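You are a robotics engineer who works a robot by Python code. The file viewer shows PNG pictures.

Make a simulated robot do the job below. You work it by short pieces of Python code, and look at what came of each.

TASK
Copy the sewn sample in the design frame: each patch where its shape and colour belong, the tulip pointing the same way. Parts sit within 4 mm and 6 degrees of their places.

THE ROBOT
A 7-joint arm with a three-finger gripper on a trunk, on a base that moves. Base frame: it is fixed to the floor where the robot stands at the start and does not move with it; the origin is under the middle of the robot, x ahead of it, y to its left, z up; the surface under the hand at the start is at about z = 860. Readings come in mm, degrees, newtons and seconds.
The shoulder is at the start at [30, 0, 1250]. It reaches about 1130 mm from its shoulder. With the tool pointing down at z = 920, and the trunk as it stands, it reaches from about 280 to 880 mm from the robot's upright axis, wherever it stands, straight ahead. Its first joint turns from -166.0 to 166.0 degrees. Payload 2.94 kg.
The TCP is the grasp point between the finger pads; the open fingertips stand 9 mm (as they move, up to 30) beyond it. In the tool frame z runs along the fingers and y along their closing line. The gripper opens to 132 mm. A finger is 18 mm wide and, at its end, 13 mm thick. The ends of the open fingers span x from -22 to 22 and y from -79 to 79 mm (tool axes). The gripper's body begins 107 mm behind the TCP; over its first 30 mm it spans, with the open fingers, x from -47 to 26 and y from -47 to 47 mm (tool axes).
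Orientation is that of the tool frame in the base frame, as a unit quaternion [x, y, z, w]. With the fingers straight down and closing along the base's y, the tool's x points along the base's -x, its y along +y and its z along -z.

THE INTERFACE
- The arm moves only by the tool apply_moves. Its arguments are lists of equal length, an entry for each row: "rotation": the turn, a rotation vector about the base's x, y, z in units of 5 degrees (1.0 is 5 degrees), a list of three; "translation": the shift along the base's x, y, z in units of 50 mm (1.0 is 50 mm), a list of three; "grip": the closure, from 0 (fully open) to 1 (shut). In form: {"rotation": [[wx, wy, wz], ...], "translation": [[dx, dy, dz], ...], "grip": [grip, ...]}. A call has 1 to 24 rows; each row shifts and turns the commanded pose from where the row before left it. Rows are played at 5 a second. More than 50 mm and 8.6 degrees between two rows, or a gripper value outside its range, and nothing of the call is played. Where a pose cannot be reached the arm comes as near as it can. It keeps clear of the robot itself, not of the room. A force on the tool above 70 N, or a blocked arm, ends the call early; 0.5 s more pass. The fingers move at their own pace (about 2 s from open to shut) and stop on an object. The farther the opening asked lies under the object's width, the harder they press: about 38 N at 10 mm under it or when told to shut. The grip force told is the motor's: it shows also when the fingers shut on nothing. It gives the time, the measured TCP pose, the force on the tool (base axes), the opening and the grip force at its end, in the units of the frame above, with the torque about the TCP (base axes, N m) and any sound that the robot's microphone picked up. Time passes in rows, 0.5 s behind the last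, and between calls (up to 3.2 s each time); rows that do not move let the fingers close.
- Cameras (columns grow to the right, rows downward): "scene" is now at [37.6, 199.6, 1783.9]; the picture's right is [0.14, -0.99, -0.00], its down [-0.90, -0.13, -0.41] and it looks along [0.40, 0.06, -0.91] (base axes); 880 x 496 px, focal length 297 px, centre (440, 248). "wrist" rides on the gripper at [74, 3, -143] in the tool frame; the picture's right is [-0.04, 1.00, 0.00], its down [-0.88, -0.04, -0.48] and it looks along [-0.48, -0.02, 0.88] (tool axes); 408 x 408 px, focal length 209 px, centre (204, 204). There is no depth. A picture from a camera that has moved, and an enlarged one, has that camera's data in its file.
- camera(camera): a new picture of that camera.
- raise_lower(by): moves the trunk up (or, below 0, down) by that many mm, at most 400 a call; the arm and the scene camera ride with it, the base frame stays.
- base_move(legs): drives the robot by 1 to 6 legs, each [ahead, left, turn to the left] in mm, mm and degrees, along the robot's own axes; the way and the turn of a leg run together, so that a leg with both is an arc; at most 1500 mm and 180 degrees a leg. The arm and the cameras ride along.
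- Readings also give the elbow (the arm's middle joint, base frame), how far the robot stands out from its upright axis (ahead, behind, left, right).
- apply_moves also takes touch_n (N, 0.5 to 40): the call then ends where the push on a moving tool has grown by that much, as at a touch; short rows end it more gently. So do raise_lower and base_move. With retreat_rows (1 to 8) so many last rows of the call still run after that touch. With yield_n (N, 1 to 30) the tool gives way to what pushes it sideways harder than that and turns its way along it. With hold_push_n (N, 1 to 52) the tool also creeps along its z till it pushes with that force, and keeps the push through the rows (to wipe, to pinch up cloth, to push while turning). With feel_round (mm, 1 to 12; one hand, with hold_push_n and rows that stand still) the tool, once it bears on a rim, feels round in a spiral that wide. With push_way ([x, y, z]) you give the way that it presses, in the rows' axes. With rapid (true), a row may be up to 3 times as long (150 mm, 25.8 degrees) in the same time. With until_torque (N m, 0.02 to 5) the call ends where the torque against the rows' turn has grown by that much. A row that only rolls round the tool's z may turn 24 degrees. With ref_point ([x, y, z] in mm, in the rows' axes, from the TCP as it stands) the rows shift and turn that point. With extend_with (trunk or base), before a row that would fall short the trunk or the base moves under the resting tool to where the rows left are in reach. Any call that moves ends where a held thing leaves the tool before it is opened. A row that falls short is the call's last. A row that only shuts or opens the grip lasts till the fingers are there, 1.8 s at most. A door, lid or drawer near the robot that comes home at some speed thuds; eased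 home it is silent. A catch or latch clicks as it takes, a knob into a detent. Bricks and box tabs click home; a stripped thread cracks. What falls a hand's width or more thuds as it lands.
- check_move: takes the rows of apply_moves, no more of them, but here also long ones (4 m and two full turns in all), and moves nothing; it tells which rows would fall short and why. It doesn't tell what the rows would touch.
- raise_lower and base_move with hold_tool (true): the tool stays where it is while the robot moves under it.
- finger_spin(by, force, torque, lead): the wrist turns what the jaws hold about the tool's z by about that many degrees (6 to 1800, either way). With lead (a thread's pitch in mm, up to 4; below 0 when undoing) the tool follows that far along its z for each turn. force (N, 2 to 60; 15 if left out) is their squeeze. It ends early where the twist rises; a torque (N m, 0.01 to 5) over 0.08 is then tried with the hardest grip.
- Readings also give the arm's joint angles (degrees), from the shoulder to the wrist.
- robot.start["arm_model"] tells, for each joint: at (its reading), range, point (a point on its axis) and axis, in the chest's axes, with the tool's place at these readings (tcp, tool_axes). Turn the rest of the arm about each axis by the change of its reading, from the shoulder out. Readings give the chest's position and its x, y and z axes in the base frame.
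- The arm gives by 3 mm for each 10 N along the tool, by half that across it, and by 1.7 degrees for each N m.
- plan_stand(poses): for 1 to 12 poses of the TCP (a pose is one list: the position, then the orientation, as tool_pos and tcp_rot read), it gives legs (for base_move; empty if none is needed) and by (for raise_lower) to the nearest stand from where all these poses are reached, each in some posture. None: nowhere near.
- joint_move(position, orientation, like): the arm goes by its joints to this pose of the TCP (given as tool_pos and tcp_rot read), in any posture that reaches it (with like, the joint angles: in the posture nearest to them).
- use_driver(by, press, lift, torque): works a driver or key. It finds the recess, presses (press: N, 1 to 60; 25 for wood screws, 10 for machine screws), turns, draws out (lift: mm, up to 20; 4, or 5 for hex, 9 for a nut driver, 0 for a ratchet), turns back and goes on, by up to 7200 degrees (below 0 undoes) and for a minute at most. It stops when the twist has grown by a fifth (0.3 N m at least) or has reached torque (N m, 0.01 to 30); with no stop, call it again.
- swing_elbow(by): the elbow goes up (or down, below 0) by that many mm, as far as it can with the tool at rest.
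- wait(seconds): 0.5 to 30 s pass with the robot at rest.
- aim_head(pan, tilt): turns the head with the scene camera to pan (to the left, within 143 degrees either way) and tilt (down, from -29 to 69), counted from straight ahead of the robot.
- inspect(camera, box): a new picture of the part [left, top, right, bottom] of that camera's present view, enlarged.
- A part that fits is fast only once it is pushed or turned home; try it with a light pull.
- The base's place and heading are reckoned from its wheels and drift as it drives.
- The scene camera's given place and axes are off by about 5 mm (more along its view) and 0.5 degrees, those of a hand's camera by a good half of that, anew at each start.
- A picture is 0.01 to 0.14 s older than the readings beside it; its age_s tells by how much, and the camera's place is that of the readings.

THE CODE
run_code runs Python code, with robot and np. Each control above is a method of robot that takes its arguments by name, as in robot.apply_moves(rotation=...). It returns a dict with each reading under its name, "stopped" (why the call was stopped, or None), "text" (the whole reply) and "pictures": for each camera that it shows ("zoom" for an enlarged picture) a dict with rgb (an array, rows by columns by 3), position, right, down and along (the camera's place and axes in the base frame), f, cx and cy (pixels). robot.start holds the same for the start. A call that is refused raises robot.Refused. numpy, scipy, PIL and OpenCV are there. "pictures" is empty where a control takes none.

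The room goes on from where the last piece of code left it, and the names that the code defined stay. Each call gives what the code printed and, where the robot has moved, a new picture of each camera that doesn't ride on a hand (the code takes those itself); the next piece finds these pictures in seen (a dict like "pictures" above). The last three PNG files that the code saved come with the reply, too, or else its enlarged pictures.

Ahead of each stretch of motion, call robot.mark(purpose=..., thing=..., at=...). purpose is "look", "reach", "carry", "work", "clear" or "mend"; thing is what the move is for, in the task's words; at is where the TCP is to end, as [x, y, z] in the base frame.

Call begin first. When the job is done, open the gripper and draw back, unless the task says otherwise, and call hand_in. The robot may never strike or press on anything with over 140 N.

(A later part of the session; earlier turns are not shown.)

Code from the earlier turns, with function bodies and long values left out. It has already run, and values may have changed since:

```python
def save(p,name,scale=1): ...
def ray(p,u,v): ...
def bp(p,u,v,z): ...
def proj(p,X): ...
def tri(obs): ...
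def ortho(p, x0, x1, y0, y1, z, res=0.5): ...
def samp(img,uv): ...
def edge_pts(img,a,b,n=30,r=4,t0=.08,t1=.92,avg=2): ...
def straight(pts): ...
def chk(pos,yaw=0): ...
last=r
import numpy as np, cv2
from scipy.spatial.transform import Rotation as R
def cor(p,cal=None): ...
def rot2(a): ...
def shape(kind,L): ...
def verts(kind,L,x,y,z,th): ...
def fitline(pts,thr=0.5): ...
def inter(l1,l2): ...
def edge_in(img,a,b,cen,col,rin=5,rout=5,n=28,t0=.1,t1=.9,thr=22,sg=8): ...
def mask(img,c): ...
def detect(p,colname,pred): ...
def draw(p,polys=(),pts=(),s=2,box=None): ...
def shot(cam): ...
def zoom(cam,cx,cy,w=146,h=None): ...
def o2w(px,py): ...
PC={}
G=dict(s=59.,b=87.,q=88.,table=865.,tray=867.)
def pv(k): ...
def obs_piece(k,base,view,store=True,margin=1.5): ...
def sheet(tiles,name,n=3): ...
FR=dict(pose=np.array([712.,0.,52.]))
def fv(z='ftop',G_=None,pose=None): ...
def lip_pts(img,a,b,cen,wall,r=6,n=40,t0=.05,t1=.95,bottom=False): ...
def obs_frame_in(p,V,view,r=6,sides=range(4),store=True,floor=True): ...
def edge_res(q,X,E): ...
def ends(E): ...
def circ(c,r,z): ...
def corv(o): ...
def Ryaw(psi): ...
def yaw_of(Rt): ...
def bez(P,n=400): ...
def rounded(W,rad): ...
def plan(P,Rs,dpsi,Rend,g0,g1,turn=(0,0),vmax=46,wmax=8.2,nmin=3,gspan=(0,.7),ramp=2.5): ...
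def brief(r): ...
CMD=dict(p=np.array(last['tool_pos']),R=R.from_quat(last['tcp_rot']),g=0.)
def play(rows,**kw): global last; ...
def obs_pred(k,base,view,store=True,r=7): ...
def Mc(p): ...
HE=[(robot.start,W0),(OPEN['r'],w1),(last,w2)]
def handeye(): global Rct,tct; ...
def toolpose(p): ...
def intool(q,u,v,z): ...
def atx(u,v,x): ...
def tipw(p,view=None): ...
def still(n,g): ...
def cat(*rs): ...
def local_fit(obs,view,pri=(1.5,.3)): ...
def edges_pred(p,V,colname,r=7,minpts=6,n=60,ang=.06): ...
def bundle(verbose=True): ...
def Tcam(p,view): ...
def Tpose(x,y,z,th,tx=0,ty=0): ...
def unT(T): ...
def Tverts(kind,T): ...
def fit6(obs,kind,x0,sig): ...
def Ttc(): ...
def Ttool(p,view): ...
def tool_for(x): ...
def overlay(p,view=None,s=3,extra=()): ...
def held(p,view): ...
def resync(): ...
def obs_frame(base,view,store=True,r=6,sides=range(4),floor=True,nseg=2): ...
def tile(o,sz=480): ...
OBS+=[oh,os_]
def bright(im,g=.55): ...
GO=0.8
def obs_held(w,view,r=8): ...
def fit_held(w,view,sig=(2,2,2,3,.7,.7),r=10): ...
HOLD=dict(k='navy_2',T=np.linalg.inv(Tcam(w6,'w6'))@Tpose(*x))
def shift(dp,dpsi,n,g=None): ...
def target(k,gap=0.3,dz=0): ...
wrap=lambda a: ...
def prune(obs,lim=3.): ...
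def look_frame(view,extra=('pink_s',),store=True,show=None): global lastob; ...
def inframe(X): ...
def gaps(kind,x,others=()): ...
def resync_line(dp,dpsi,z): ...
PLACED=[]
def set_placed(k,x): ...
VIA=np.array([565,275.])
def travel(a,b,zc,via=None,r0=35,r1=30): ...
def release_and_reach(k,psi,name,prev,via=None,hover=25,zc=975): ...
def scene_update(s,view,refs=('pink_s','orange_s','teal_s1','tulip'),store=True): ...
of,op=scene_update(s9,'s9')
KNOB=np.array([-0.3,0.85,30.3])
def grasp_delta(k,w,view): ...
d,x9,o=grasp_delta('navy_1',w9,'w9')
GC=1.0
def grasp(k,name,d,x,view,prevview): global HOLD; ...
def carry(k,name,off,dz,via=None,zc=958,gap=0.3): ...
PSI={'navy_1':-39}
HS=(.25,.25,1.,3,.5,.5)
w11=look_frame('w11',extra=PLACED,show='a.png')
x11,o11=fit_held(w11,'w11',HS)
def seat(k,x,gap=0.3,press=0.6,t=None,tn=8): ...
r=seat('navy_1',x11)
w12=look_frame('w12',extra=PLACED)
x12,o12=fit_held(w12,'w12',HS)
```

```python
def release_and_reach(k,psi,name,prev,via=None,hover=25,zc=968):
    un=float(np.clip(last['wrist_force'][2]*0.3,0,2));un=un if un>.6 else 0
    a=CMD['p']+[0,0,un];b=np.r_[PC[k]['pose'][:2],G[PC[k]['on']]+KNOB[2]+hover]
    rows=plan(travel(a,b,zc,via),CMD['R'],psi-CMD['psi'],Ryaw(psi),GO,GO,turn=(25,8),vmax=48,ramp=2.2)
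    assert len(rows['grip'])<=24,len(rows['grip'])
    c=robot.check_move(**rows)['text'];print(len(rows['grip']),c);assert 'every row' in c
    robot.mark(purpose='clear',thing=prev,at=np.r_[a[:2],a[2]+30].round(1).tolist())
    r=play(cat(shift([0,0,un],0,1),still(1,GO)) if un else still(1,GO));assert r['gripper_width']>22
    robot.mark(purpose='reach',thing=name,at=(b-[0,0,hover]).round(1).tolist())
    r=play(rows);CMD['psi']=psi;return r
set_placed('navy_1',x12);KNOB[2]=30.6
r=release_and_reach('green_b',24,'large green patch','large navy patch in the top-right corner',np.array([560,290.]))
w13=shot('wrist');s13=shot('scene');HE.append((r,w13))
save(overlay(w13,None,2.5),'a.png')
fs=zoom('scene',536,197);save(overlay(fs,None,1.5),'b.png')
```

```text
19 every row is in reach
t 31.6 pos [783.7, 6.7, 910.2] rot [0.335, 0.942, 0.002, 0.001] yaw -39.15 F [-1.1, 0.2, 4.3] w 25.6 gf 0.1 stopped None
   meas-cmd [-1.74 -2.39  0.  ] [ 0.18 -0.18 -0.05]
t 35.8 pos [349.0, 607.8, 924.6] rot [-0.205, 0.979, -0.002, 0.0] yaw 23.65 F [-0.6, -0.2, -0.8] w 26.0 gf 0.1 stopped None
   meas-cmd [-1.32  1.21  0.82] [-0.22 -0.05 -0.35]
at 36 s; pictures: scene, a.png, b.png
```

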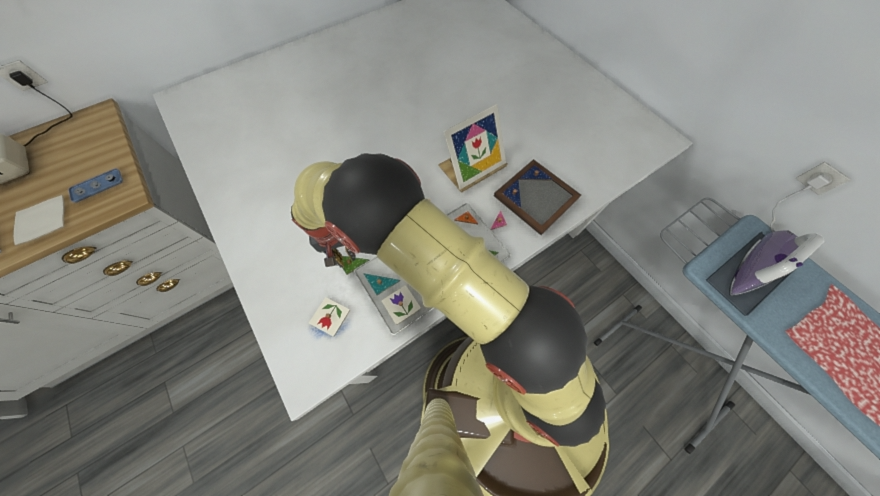

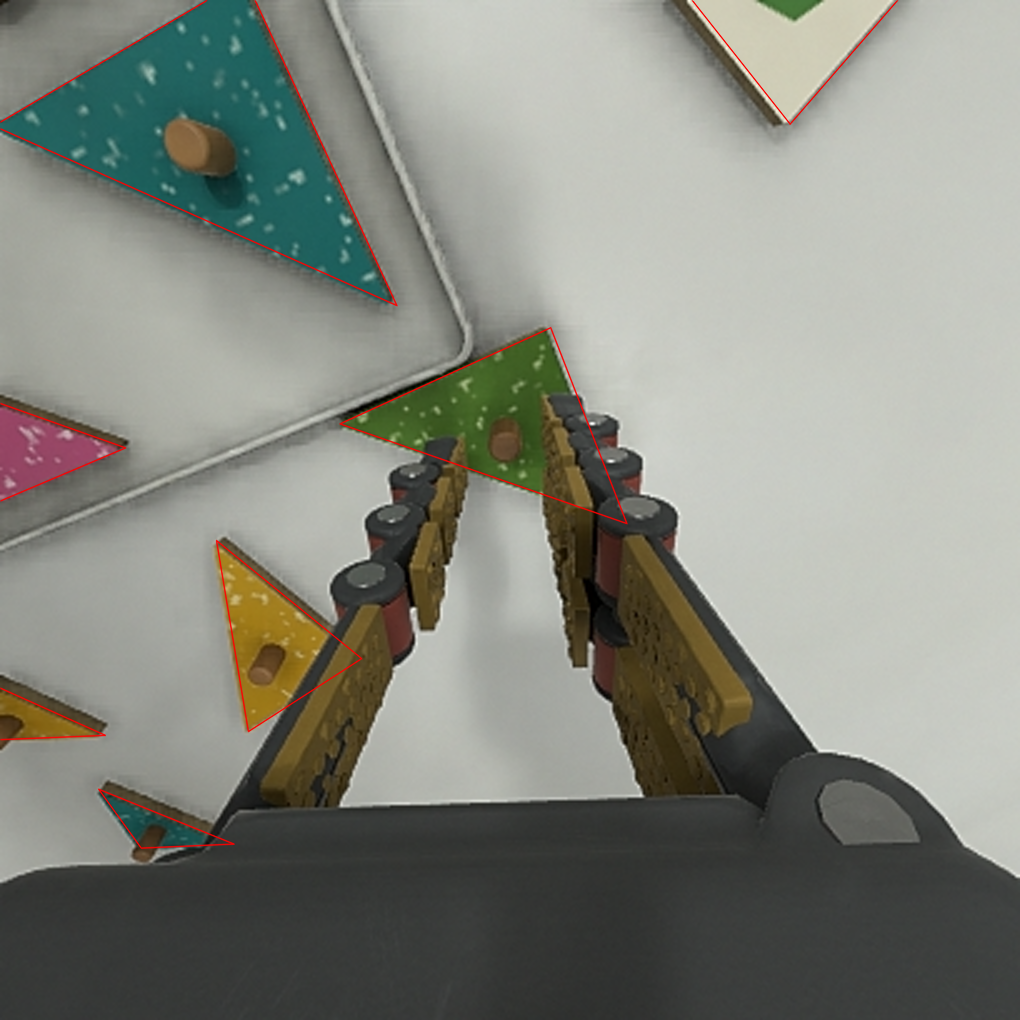

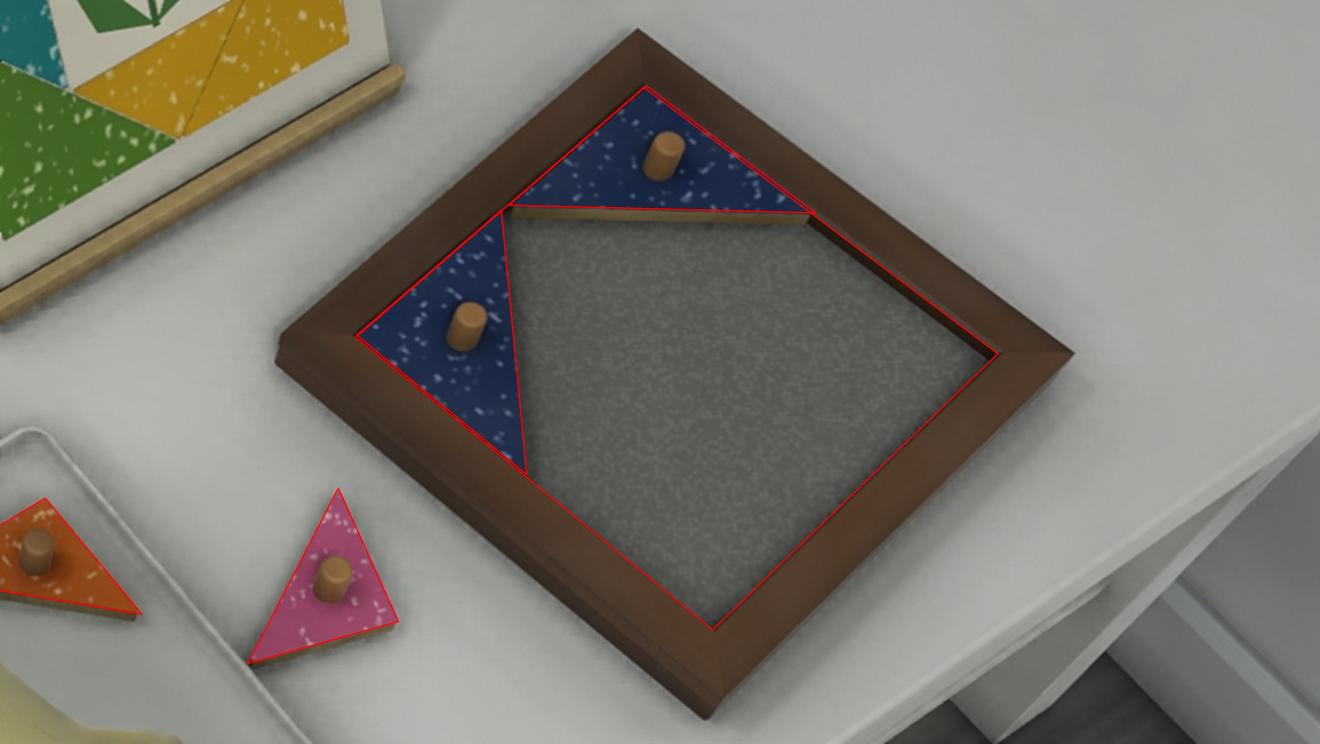

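```python
def scene_update(s,view,refs=('pink_s','orange_s','teal_s1','tulip'),store=True):
    ob=[obs_pred(k,s,view,store,5) for k in refs];local_fit(ob,view,(.3,.05));prune(ob,2.)
    of=obs_frame(s,view,store,4);local_fit(ob+of,view,(.3,.05));prune(of,1.5);local_fit(ob+of,view,(.3,.05))
    op=[obs_pred(k,s,view,False,4) for k in PLACED]
    for o in op:
        k=o['k'];P=PC[k]['pose'];print(k,[e.round(1).tolist() for e in edge_res(corv(o),pv(k),ends(o['E']))],end=' ')
        x=fit6([o],PC[k]['kind'],np.r_[P[:2],G['placed'],P[2],0,0],[1,1,.01,1,.01,.01]);gaps(PC[k]['kind'],x);o['x']=x
    return of,op
of,op=scene_update(s13,'s13')
def look_table(w,view,ks):
    ob=[obs_pred(k,w,view,False,12) for k in ks];local_fit(ob,view,(.8,.12));prune(ob)
    ob=[obs_pred(k,w,view,True,6) for k in ks];local_fit(ob,view,(.8,.12))
    if prune(ob,2.5):local_fit(ob,view,(.8,.12))
    return ob
ob=look_table(w13,'w13',['green_b','teal_b','pink_b','yellow_b','tulip'])
d,x13,o=grasp_delta('green_b',w13,'w13')
assert np.abs(d[:2]).max()<4 and -28<d[2]<-22
w14,x14=grasp('green_b','large green patch',d,x13,'w14','w13')
```

```text
s13 off [-0.02 -0.01  0.06  0.   -0.01 -0.01] +- [0.28 0.28 0.15 0.02 0.02 0.01] n 20 max 0.7
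s13 off [-0.01 -0.03  0.08 -0.   -0.    0.  ] +- [0.27 0.28 0.14 0.02 0.01 0.01] n 30 max 5.8
s13 off [-0.01 -0.01  0.07  0.   -0.01 -0.  ] +- [0.27 0.28 0.14 0.02 0.01 0.01] n 26 max 0.7
navy_2@ [[0.1, 0.1], [0.1, 0.0], [0.1, 0.1]] fit [690.17  84.94 882.54  96.5   -0.    -0.  ] +- [0.14 0.09 0.01 0.15 0.01 0.01] d [-0.01  0.03  0.    0.01 -0.   -0.  ] n 6 max 0.4
 verts (up,left): [[90.54, 90.85], [1.99, 90.97], [90.42, 2.3]] half 90.73
navy_1@ [[-0.6, -0.7], [0.7, 0.7], [-0.1, -0.1]] fit [785.24   8.17 882.54   6.63  -0.    -0.  ] +- [0.11 0.15 0.01 0.17 0.01 0.01] d [-0.4  -0.24  0.    0.02 -0.   -0.  ] n 6 max 0.5
 verts (up,left): [[89.47, -90.31], [89.39, -1.77], [0.93, -90.39]] half 90.73
w13 off [ 1.4  -0.16  0.21  0.11  0.    0.02] +- [0.23 0.16 0.12 0.04 0.06 0.03] n 26 max 1.1
w13 off [ 1.41 -0.16  0.21  0.11 -0.    0.02] +- [0.23 0.16 0.12 0.04 0.06 0.03] n 26 max 1.2
fit [ 350.25  606.51  868.18 -179.98    0.01   -0.  ] +- [0.12 0.09 0.34 0.14 0.15 0.15] d [-0.08 -0.08 -0.01  0.02  0.01 -0.  ] n 6 max 0.2
delta [  0.28  -0.78 -25.26] tool-cmd [-0.37 -0.11  0.26]
t 37.9 pos [349.9, 606.3, 897.0] rot [-0.205, 0.979, -0.001, 0.0] yaw 23.65 F [0.1, 0.6, 0.0] w 10.4 gf 38.0 stopped None
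   meas-cmd [-0.71  0.49 -1.52] [-0.11 -0.02 -0.35]
fit [ 351.22  607.67  869.1  -179.28    0.07   -0.08] +- [0.11 0.09 0.38 0.15 0.34 0.38] d [ 0.08 -0.06  0.74  0.7   0.06 -0.07] n 6 max 0.3
fit [ 351.22  607.67  869.11 -179.29    0.06   -0.08] +- [0.11 0.09 0.38 0.14 0.33 0.38] d [ 0.08 -0.06  0.75  0.69  0.05 -0.08] n 6 max 0.3
[55, 22, 28] in tool [-0.35  0.76 29.85] tilt [ 0.06 -0.18] yaw 22.97
at 38 s; pictures: scene, a.png
```

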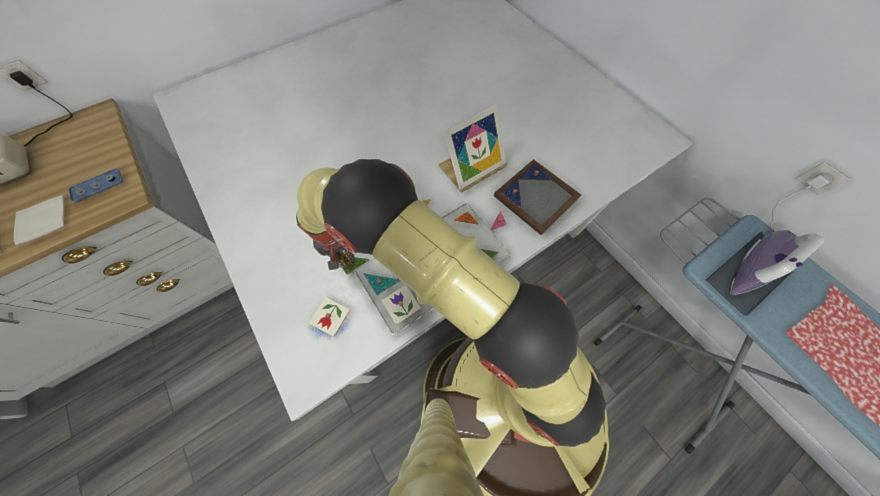

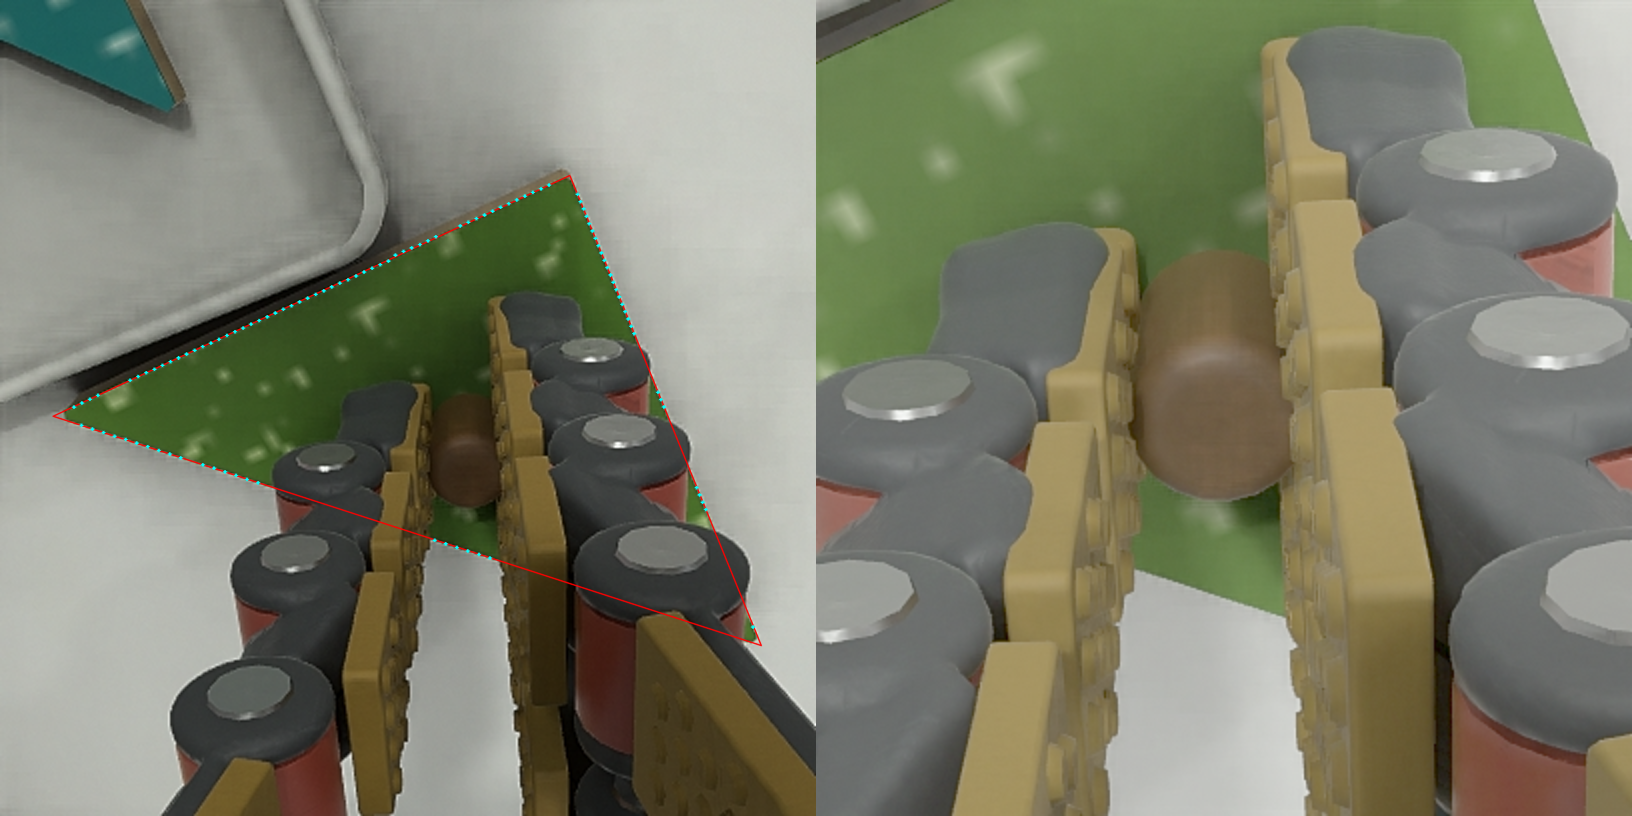

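```python
PC['navy_1@']['pose']=op[1]['x'][[0,1,3]];OBS.append(op[1])
DRIFT=np.zeros(2)
def travel(a,b,zc,via=None,r0=35,r1=30):
    L=np.linalg.norm(a[:2]-b[:2]);up=np.r_[a[:2]+DRIFT,zc]
    if via is None:
        rr=min(110,L*.46);return rounded([a,up,np.r_[b[:2],zc],b],[(r0,rr),(rr,r1)])
    l1,l2=np.linalg.norm(up[:2]-via),np.linalg.norm(b[:2]-via);ra,rb=min(110,l1*.45),min(110,l2*.45)
    return rounded([a,up,np.r_[via,zc],np.r_[b[:2],zc],b],[(r0,ra),(l1-ra-1,l2-rb-1),(rb,r1)])
PSI['green_b']=30;DRIFT=np.array([12.,4.])
r=carry('green_b','large green patch, to the bottom-left corner of the design frame',(4,-6),4);DRIFT=np.zeros(2)
assert not r['stopped']
w15=look_frame('w15',extra=PLACED+['pink_s'],show='a.png');x15,o15=fit_held(w15,'w15',HS);gaps('b',x15,PLACED)
save(overlay(w15,'w15',2.5,[held(w15,'w15')]),'b.png')
```

```text
rows 20 to [622.02 -12.26 916.39] 29.538242396984913
t 42.4 pos [620.1, -12.9, 916.4] rot [-0.255, 0.967, 0.001, 0.001] yaw 29.55 F [0.4, -0.7, -0.5] w 10.4 gf 37.8 stopped None
   meas-cmd [-1.92 -0.64  0.01] [ 0.14 -0.08  0.01]
w15 off [-1.13 -0.97  0.45 -0.14 -0.05 -0.03] +- [0.27 0.27 0.12 0.06 0.06 0.03] n 38 max 4.0
w15 off [-1.17 -1.12  0.49 -0.18 -0.04 -0.03] +- [0.27 0.27 0.12 0.06 0.06 0.03] n 34 max 2.6
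w15 off [-1.08 -1.    0.51 -0.15 -0.06 -0.03] +- [0.28 0.28 0.12 0.06 0.06 0.03] n 32 max 2.6
w15 off [-1.11 -0.98  0.52 -0.14 -0.05 -0.03] +- [0.28 0.29 0.12 0.06 0.06 0.03] n 30 max 1.2
tool [619.97 -13.95 917.19] minus cmd [-2.05 -1.69  0.81] [ 0.1  -0.24 -0.06]
fit [ 619.91  -13.09  887.6  -173.39    0.36   -0.38] +- [0.11 0.1  0.38 0.16 0.38 0.47] d [-0.11 -0.03  0.25  0.09  0.07 -0.18] n 6 max 0.6
fit [ 619.91  -13.09  887.57 -173.39    0.33   -0.37] +- [0.11 0.1  0.38 0.16 0.38 0.47] d [-0.11 -0.02  0.22  0.09  0.04 -0.18] n 6 max 0.6
[41, 22, 28] in tool [-0.24  0.8  29.62] tilt [ 0.23 -0.13] yaw 22.87
 verts (up,left): [[-89.02, 84.98], [-88.96, -3.57], [-0.47, 85.03]] half 90.73
  gap to navy_2@ [ 5.92 68.65]
at 42 s; pictures: scene, a.png, b.png
```

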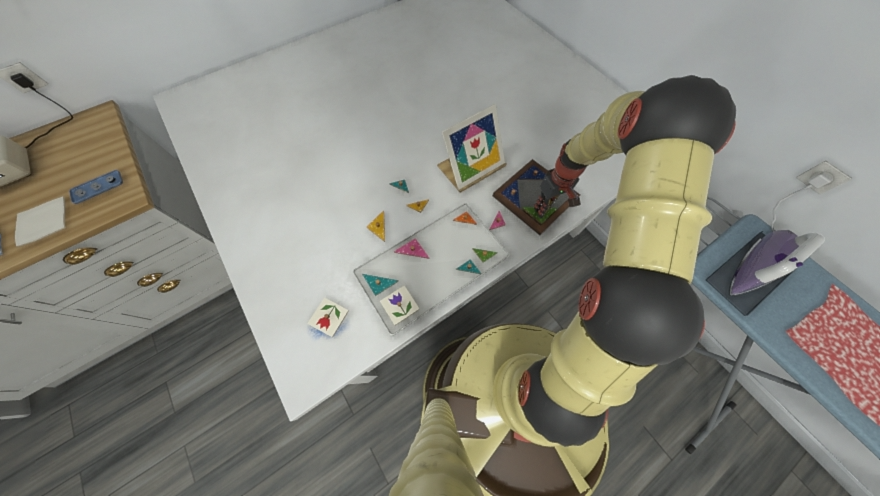

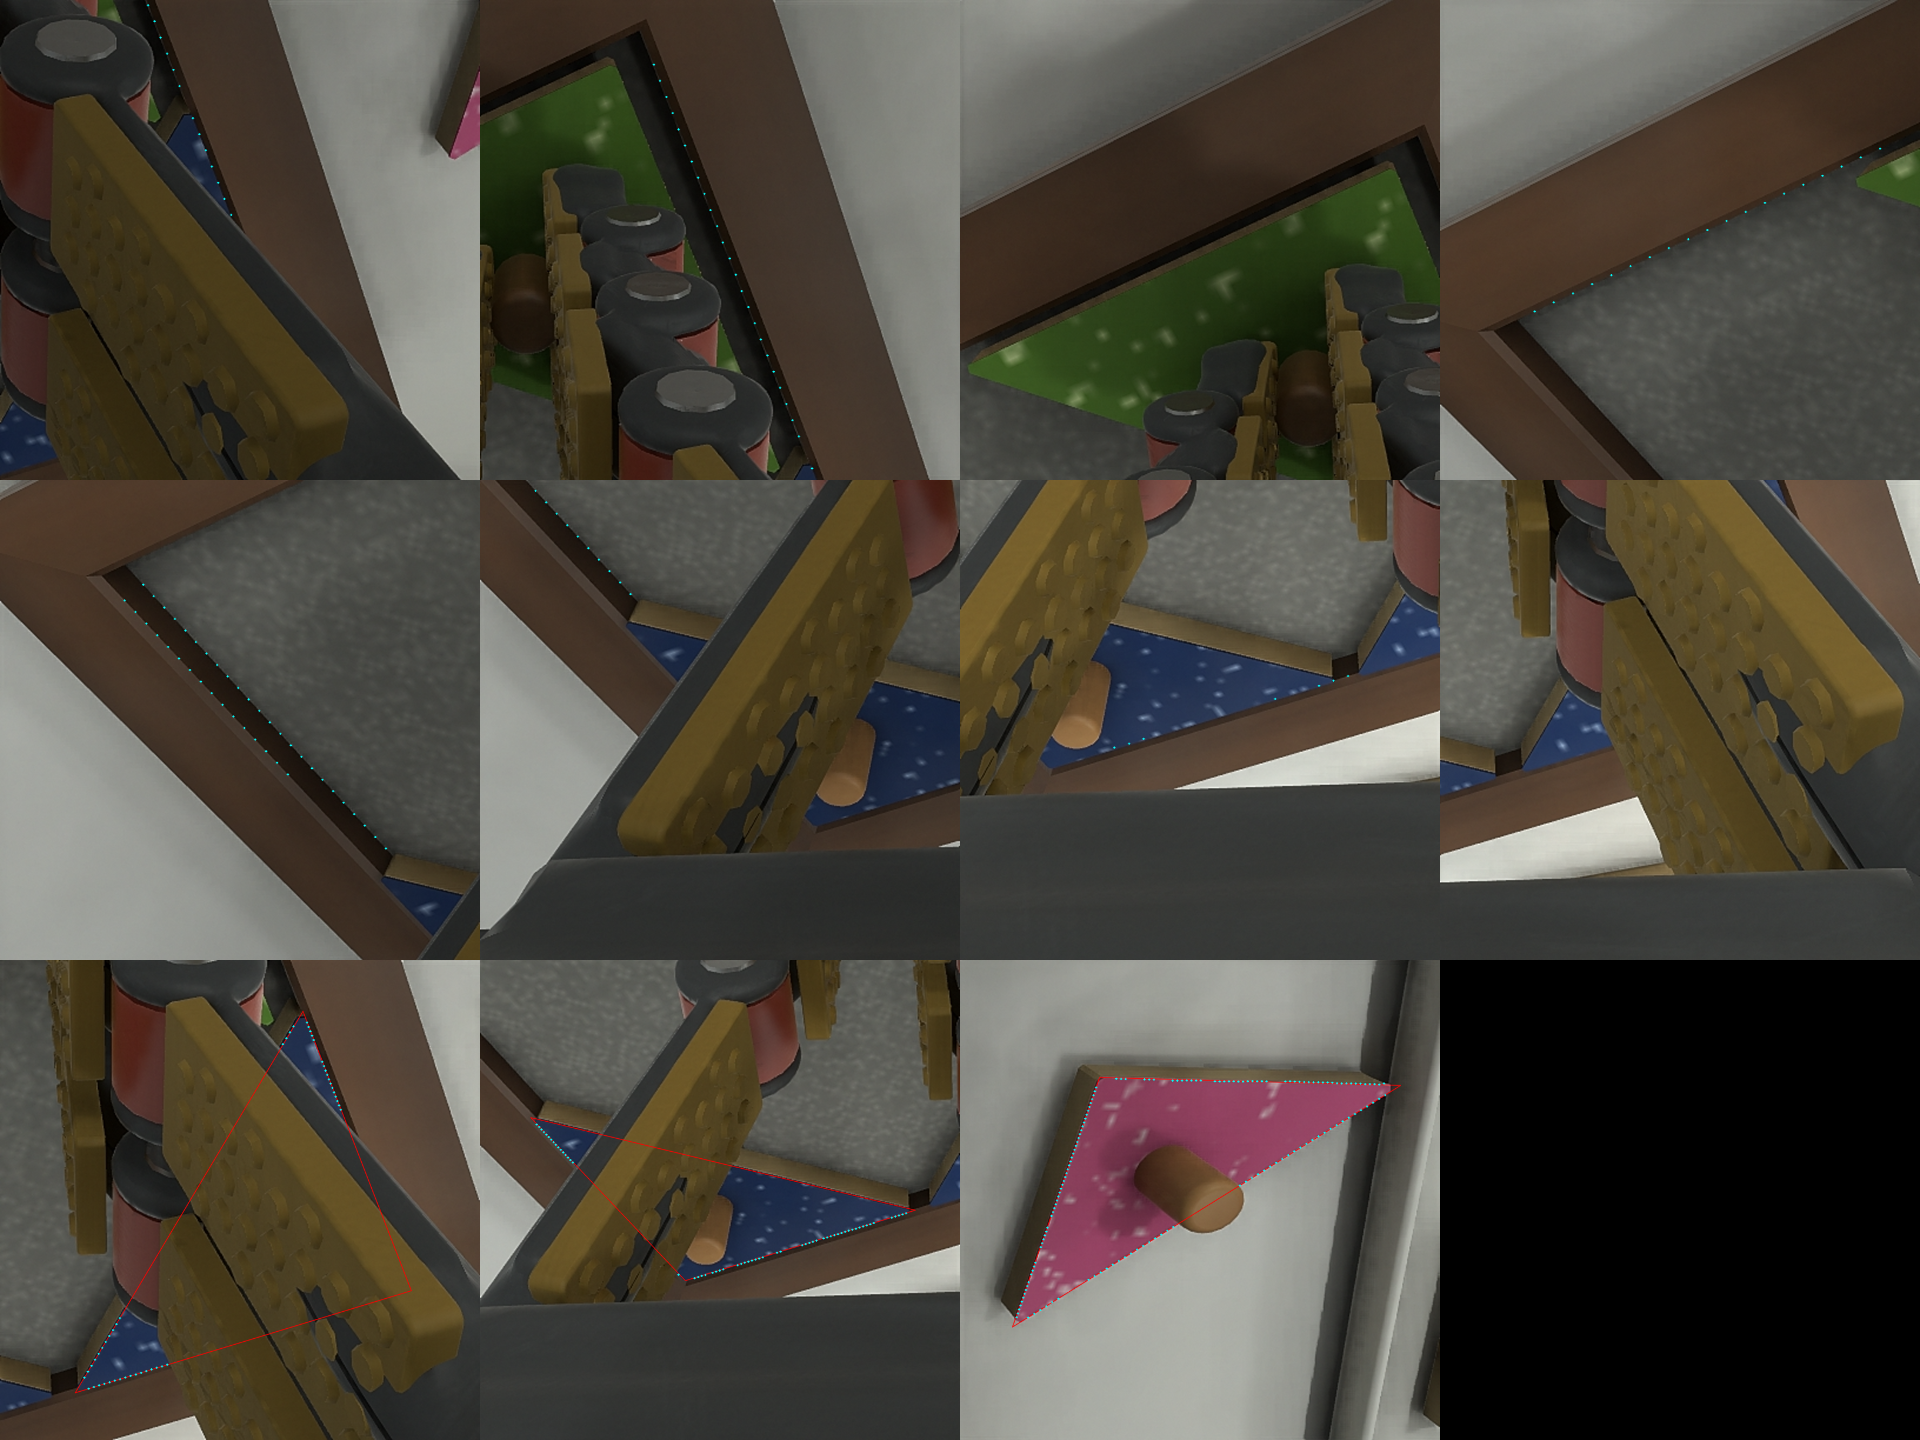

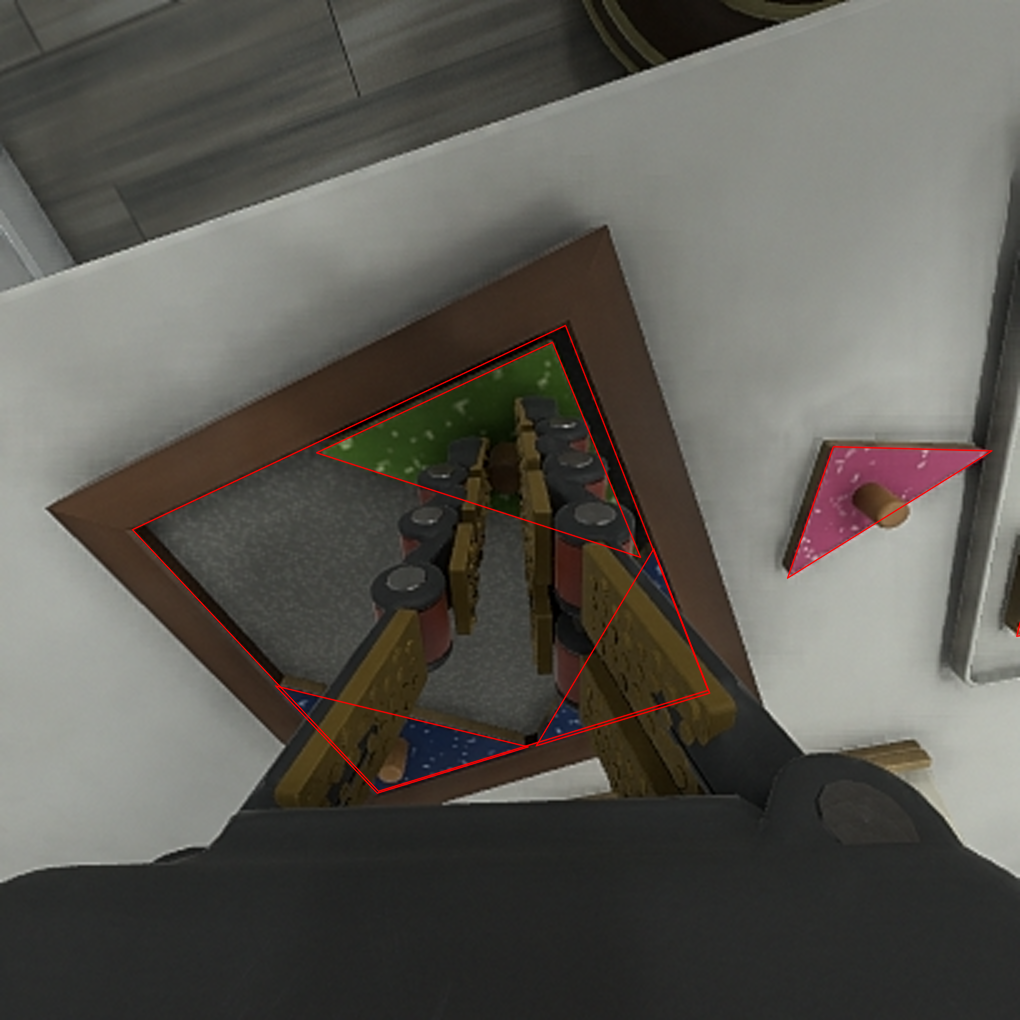

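```python
r=seat('green_b',x15,gap=0.1,press=0.2)
w16=look_frame('w16',extra=PLACED+['pink_s']);x16,o16=fit_held(w16,'w16',HS);gaps('b',x16,PLACED)
save(bright(zoom('wrist',195,175,150)['rgb'],.7),'a.png',2.5)
```

```text
seat [-5.43  2.23 -5.23] -0.033621829970911676
t 43.5 pos [615.5, -11.1, 911.9] rot [-0.255, 0.967, 0.001, 0.0] yaw 29.55 F [-0.4, 0.6, 1.1] w 10.4 gf 37.6 stopped None
   meas-cmd [-1.09 -1.06  0.74] [0.11 0.03 0.04]
w16 off [ 0.29 -0.96 -0.31 -0.03 -0.1  -0.01] +- [0.31 0.31 0.13 0.07 0.06 0.03] n 34 max 3.9
w16 off [-0.11 -1.57 -0.39 -0.15 -0.02  0.03] +- [0.31 0.28 0.12 0.06 0.06 0.03] n 28 max 2.6
w16 off [-0.11 -1.6  -0.39 -0.16 -0.02  0.04] +- [0.34 0.28 0.12 0.06 0.07 0.03] n 26 max 2.7
w16 off [-0.09 -1.57 -0.39 -0.14 -0.02  0.04] +- [0.34 0.28 0.12 0.06 0.07 0.03] n 24 max 0.8
tool [615.5  -11.7  911.84] minus cmd [-1.09 -1.66  0.69] [ 0.11 -0.17 -0.06]
fit [ 615.44  -10.79  882.37 -173.59    0.22   -0.25] +- [0.1  0.1  0.38 0.15 0.38 0.45] d [ 0.03  0.04  0.15 -0.17 -0.11  0.05] n 6 max 0.2
fit [ 615.45  -10.78  882.38 -173.59    0.23   -0.25] +- [0.1  0.1  0.38 0.15 0.38 0.45] d [ 0.05  0.05  0.16 -0.17 -0.11  0.05] n 6 max 0.2
[56, 22, 28] in tool [-0.3   0.82 29.46] tilt [ 0.13 -0.06] yaw 23.04
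 verts (up,left): [[-89.87, 90.0], [-90.13, 1.46], [-1.33, 89.75]] half 90.73
  gap to navy_2@ [ 3.19 65.71]
at 44 s; pictures: scene, a.png
```

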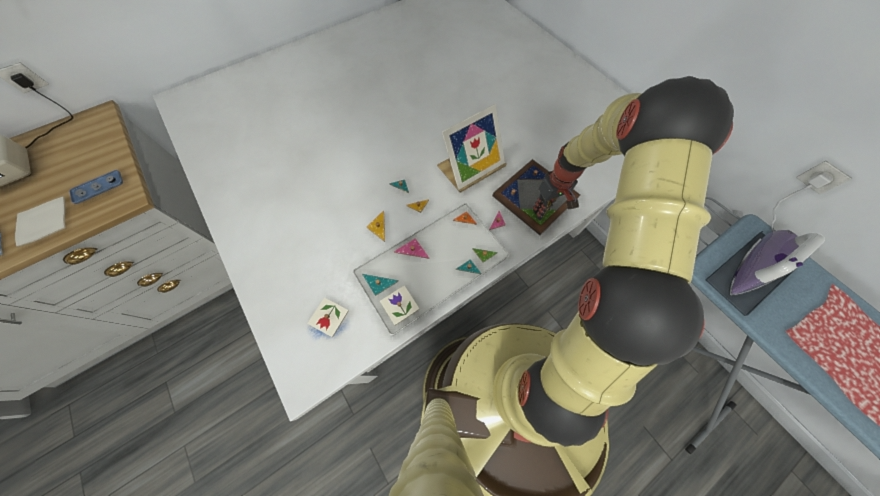

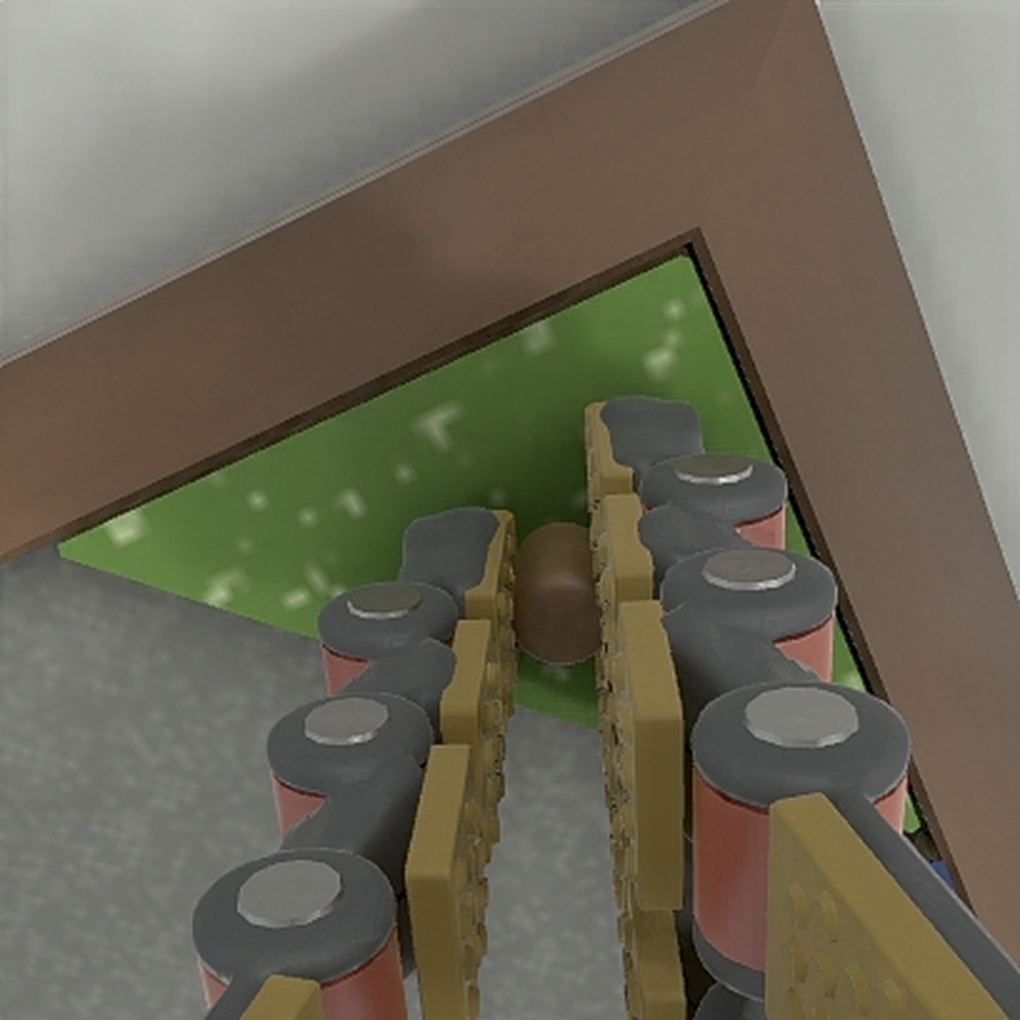

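```python
def release_and_reach(k,psi,name,prev,via=None,hover=25,zc=968,nudge=None):
    un=float(np.clip(last['wrist_force'][2]*0.3,0,2));un=un if un>.6 else 0
    pre=np.r_[rot2(FR['pose'][2])@np.array(nudge if nudge is not None else (0,0),float),un]
    a=CMD['p']+pre;b=np.r_[PC[k]['pose'][:2],G[PC[k]['on']]+KNOB[2]+hover]
    rows=plan(travel(a,b,zc,via),CMD['R'],psi-CMD['psi'],Ryaw(psi),GO,GO,turn=(25,8),vmax=48,ramp=2.2)
    assert len(rows['grip'])<=24,len(rows['grip'])
    c=robot.check_move(**rows)['text'];print(len(rows['grip']),c);assert 'every row' in c
    robot.mark(purpose='clear',thing=prev,at=np.r_[a[:2],a[2]+30].round(1).tolist())
    r=play(cat(shift(pre,0,1),still(1,GO)) if pre.any() else still(1,GO));assert r['gripper_width']>22
    robot.mark(purpose='reach',thing=name,at=(b-[0,0,hover]).round(1).tolist())
    r=play(rows);CMD['psi']=psi;return r
set_placed('green_b',x16)
r=release_and_reach('yellow_b',110,'large yellow patch','large green patch in the bottom-left corner',nudge=(-.7,.8))
w17=shot('wrist');s17=shot('scene');HE.append((r,w17))
save(overlay(w17,None,2.5),'a.png')
fs=zoom('scene',536,197);save(fs,'b.png',1.5)
of,op=scene_update(s17,'s17',('pink_s','tulip'))
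```

```text
16 every row is in reach
t 44.6 pos [612.8, -10.6, 912.6] rot [-0.255, 0.967, 0.001, 0.0] yaw 29.55 F [-0.4, -0.3, 1.2] w 25.8 gf 0.0 stopped None
   meas-cmd [-2.73 -0.51  1.44] [0.11 0.03 0.04]
t 48.3 pos [498.2, 540.4, 922.9] rot [0.817, -0.576, -0.004, 0.0] yaw 109.63 F [0.2, 0.6, -0.2] w 25.8 gf 0.1 stopped None
   meas-cmd [-1.23  0.29 -0.88] [ 0.26  0.38 -0.37]
s17 off [ 0.   -0.01  0.    0.    0.    0.  ] +- [0.28 0.28 0.29 0.02 0.02 0.04] n 8 max 0.2
s17 off [-0.01 -0.04  0.06 -0.01  0.01  0.03] +- [0.28 0.28 0.18 0.02 0.02 0.02] n 18 max 4.8
s17 off [ 0.02 -0.01  0.06 -0.    0.    0.01] +- [0.28 0.28 0.23 0.02 0.02 0.03] n 12 max 0.3
navy_2@ [[0.2, 0.1], [0.3, 0.2], [-0.2, -0.1]] fit [690.06  84.83 882.54  96.5   -0.    -0.  ] +- [0.15 0.09 0.01 0.15 0.01 0.01] d [-0.12 -0.08  0.    0.01 -0.   -0.  ] n 6 max 0.4
 verts (up,left): [[90.38, 90.86], [1.84, 90.98], [90.27, 2.32]] half 90.73
navy_1@ [[-0.2, -0.2], [0.2, 0.3], [0.1, 0.2]] fit [785.18   8.   882.54   6.61  -0.    -0.  ] +- [0.11 0.15 0.01 0.17 0.01 0.01] d [-0.06 -0.17  0.   -0.01 -0.   -0.  ] n 6 max 0.6
 verts (up,left): [[89.3, -90.37], [89.23, -1.83], [0.75, -90.44]] half 90.73
green_b@ [[1.5, 1.3], [-0.9, -1.0], [0.6, 0.5]] fit [ 614.75  -11.2   882.54 -173.47   -0.     -0.  ] +- [0.1  0.13 0.01 0.16 0.01 0.01] d [-0.7  -0.42  0.    0.12 -0.   -0.  ] n 6 max 0.5
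 verts (up,left): [[-90.7, 90.23], [-90.77, 1.69], [-2.15, 90.16]] half 90.73
at 48 s; pictures: scene, a.png, b.png
```

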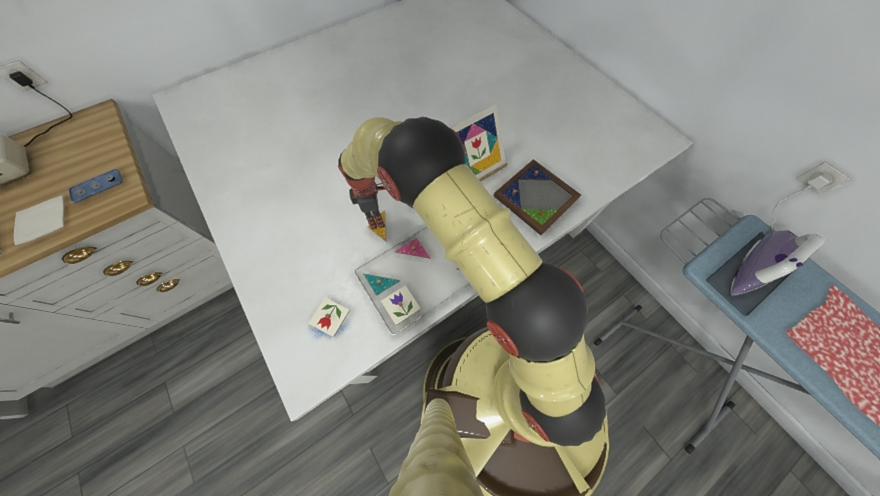

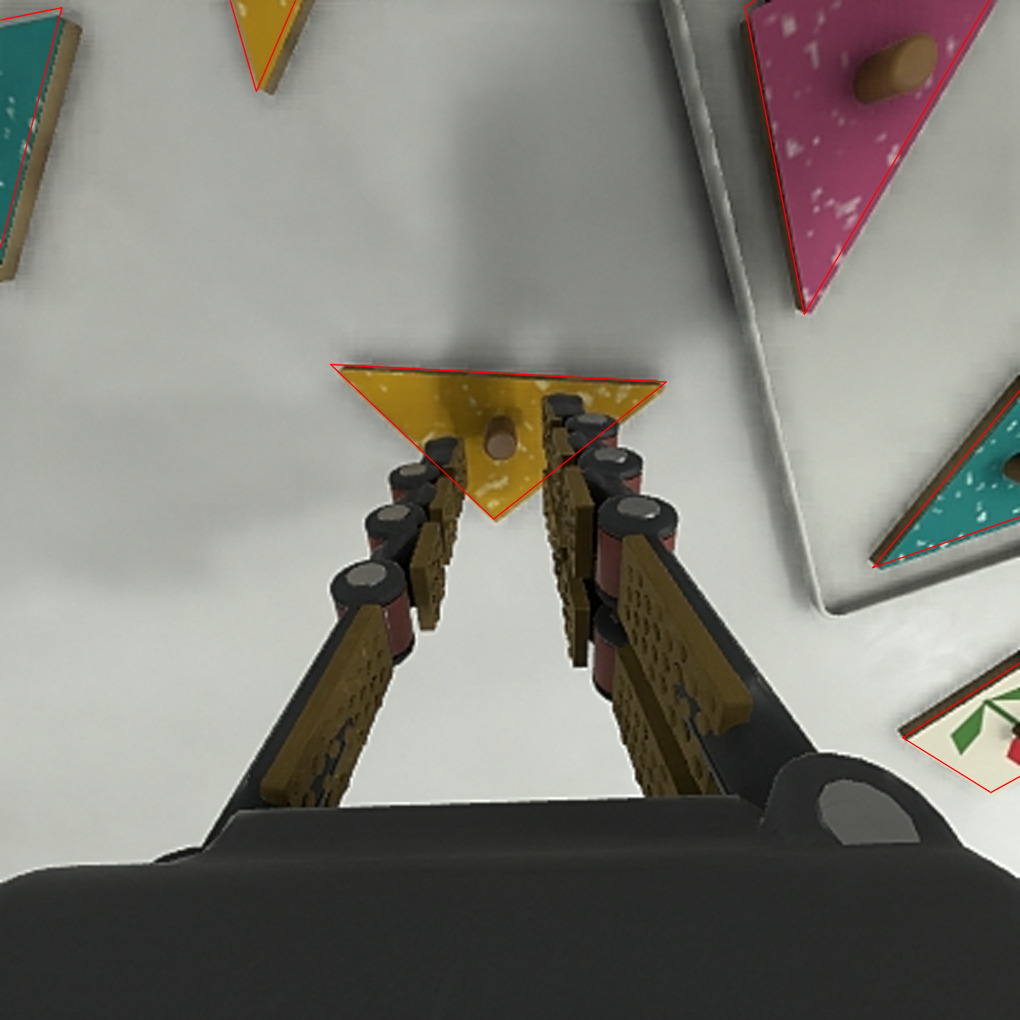

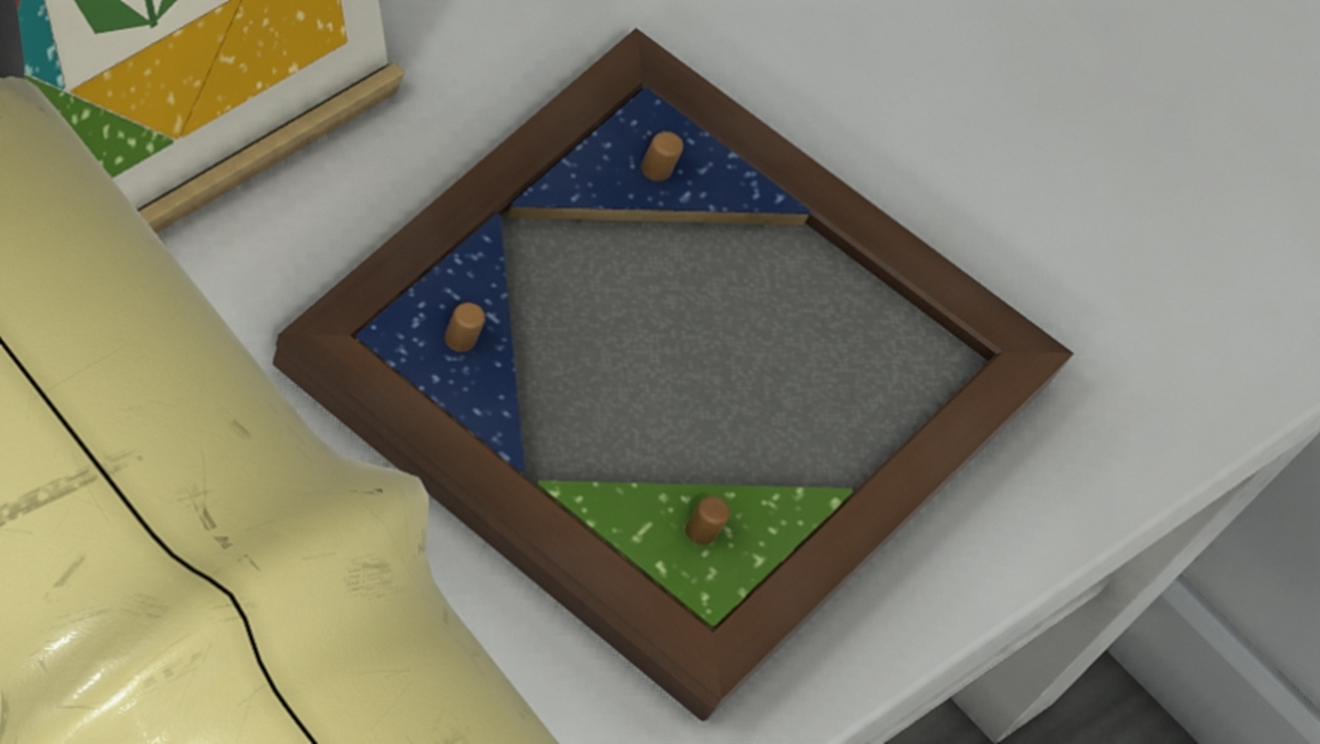

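```python
PC['green_b@']['pose']=op[2]['x'][[0,1,3]];OBS.append(op[2])
ob=look_table(w17,'w17',['yellow_b','teal_b','pink_b','teal_s1','tulip'])
d,x17,o=grasp_delta('yellow_b',w17,'w17')
assert np.abs(d[:2]).max()<4 and -28<d[2]<-22
w18,x18=grasp('yellow_b','large yellow patch',d,x17,'w18','w17')
```

```text
w17 off [-0.91 -1.76  0.25  0.01 -0.05 -0.02] +- [0.22 0.17 0.08 0.05 0.04 0.02] n 22 max 0.8
w17 off [-0.94 -1.75  0.25  0.01 -0.04 -0.01] +- [0.22 0.17 0.08 0.05 0.04 0.02] n 22 max 0.9
fit [499.41 540.22 867.84 103.86   0.    -0.  ] +- [0.12 0.16 0.36 0.11 0.14 0.15] d [-0.02  0.11 -0.34 -0.01  0.   -0.  ] n 6 max 0.2
delta [  2.4    0.18 -24.98] tool-cmd [-1.31 -0.17 -0.37]
t 50.4 pos [500.1, 541.1, 898.2] rot [0.818, -0.576, -0.004, 0.002] yaw 109.70 F [-0.2, 0.2, -0.2] w 10.6 gf 37.5 stopped None
   meas-cmd [-1.73  0.81 -0.6 ] [ 0.08  0.51 -0.3 ]
fit [498.13 542.83 868.03 104.43  -0.03  -0.04] +- [0.14 0.15 0.3  0.17 0.32 0.37] d [-0.02  0.2   0.26  0.56 -0.03 -0.04] n 6 max 0.4
fit [498.13 542.83 868.06 104.43  -0.02  -0.04] +- [0.14 0.15 0.3  0.17 0.32 0.37] d [-0.02  0.21  0.29  0.56 -0.02 -0.04] n 6 max 0.4
[27, 42, 30] in tool [-0.5   0.8  30.32] tilt [-0.32  0.41] yaw -174.87
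at 50 s; pictures: scene, a.png
```

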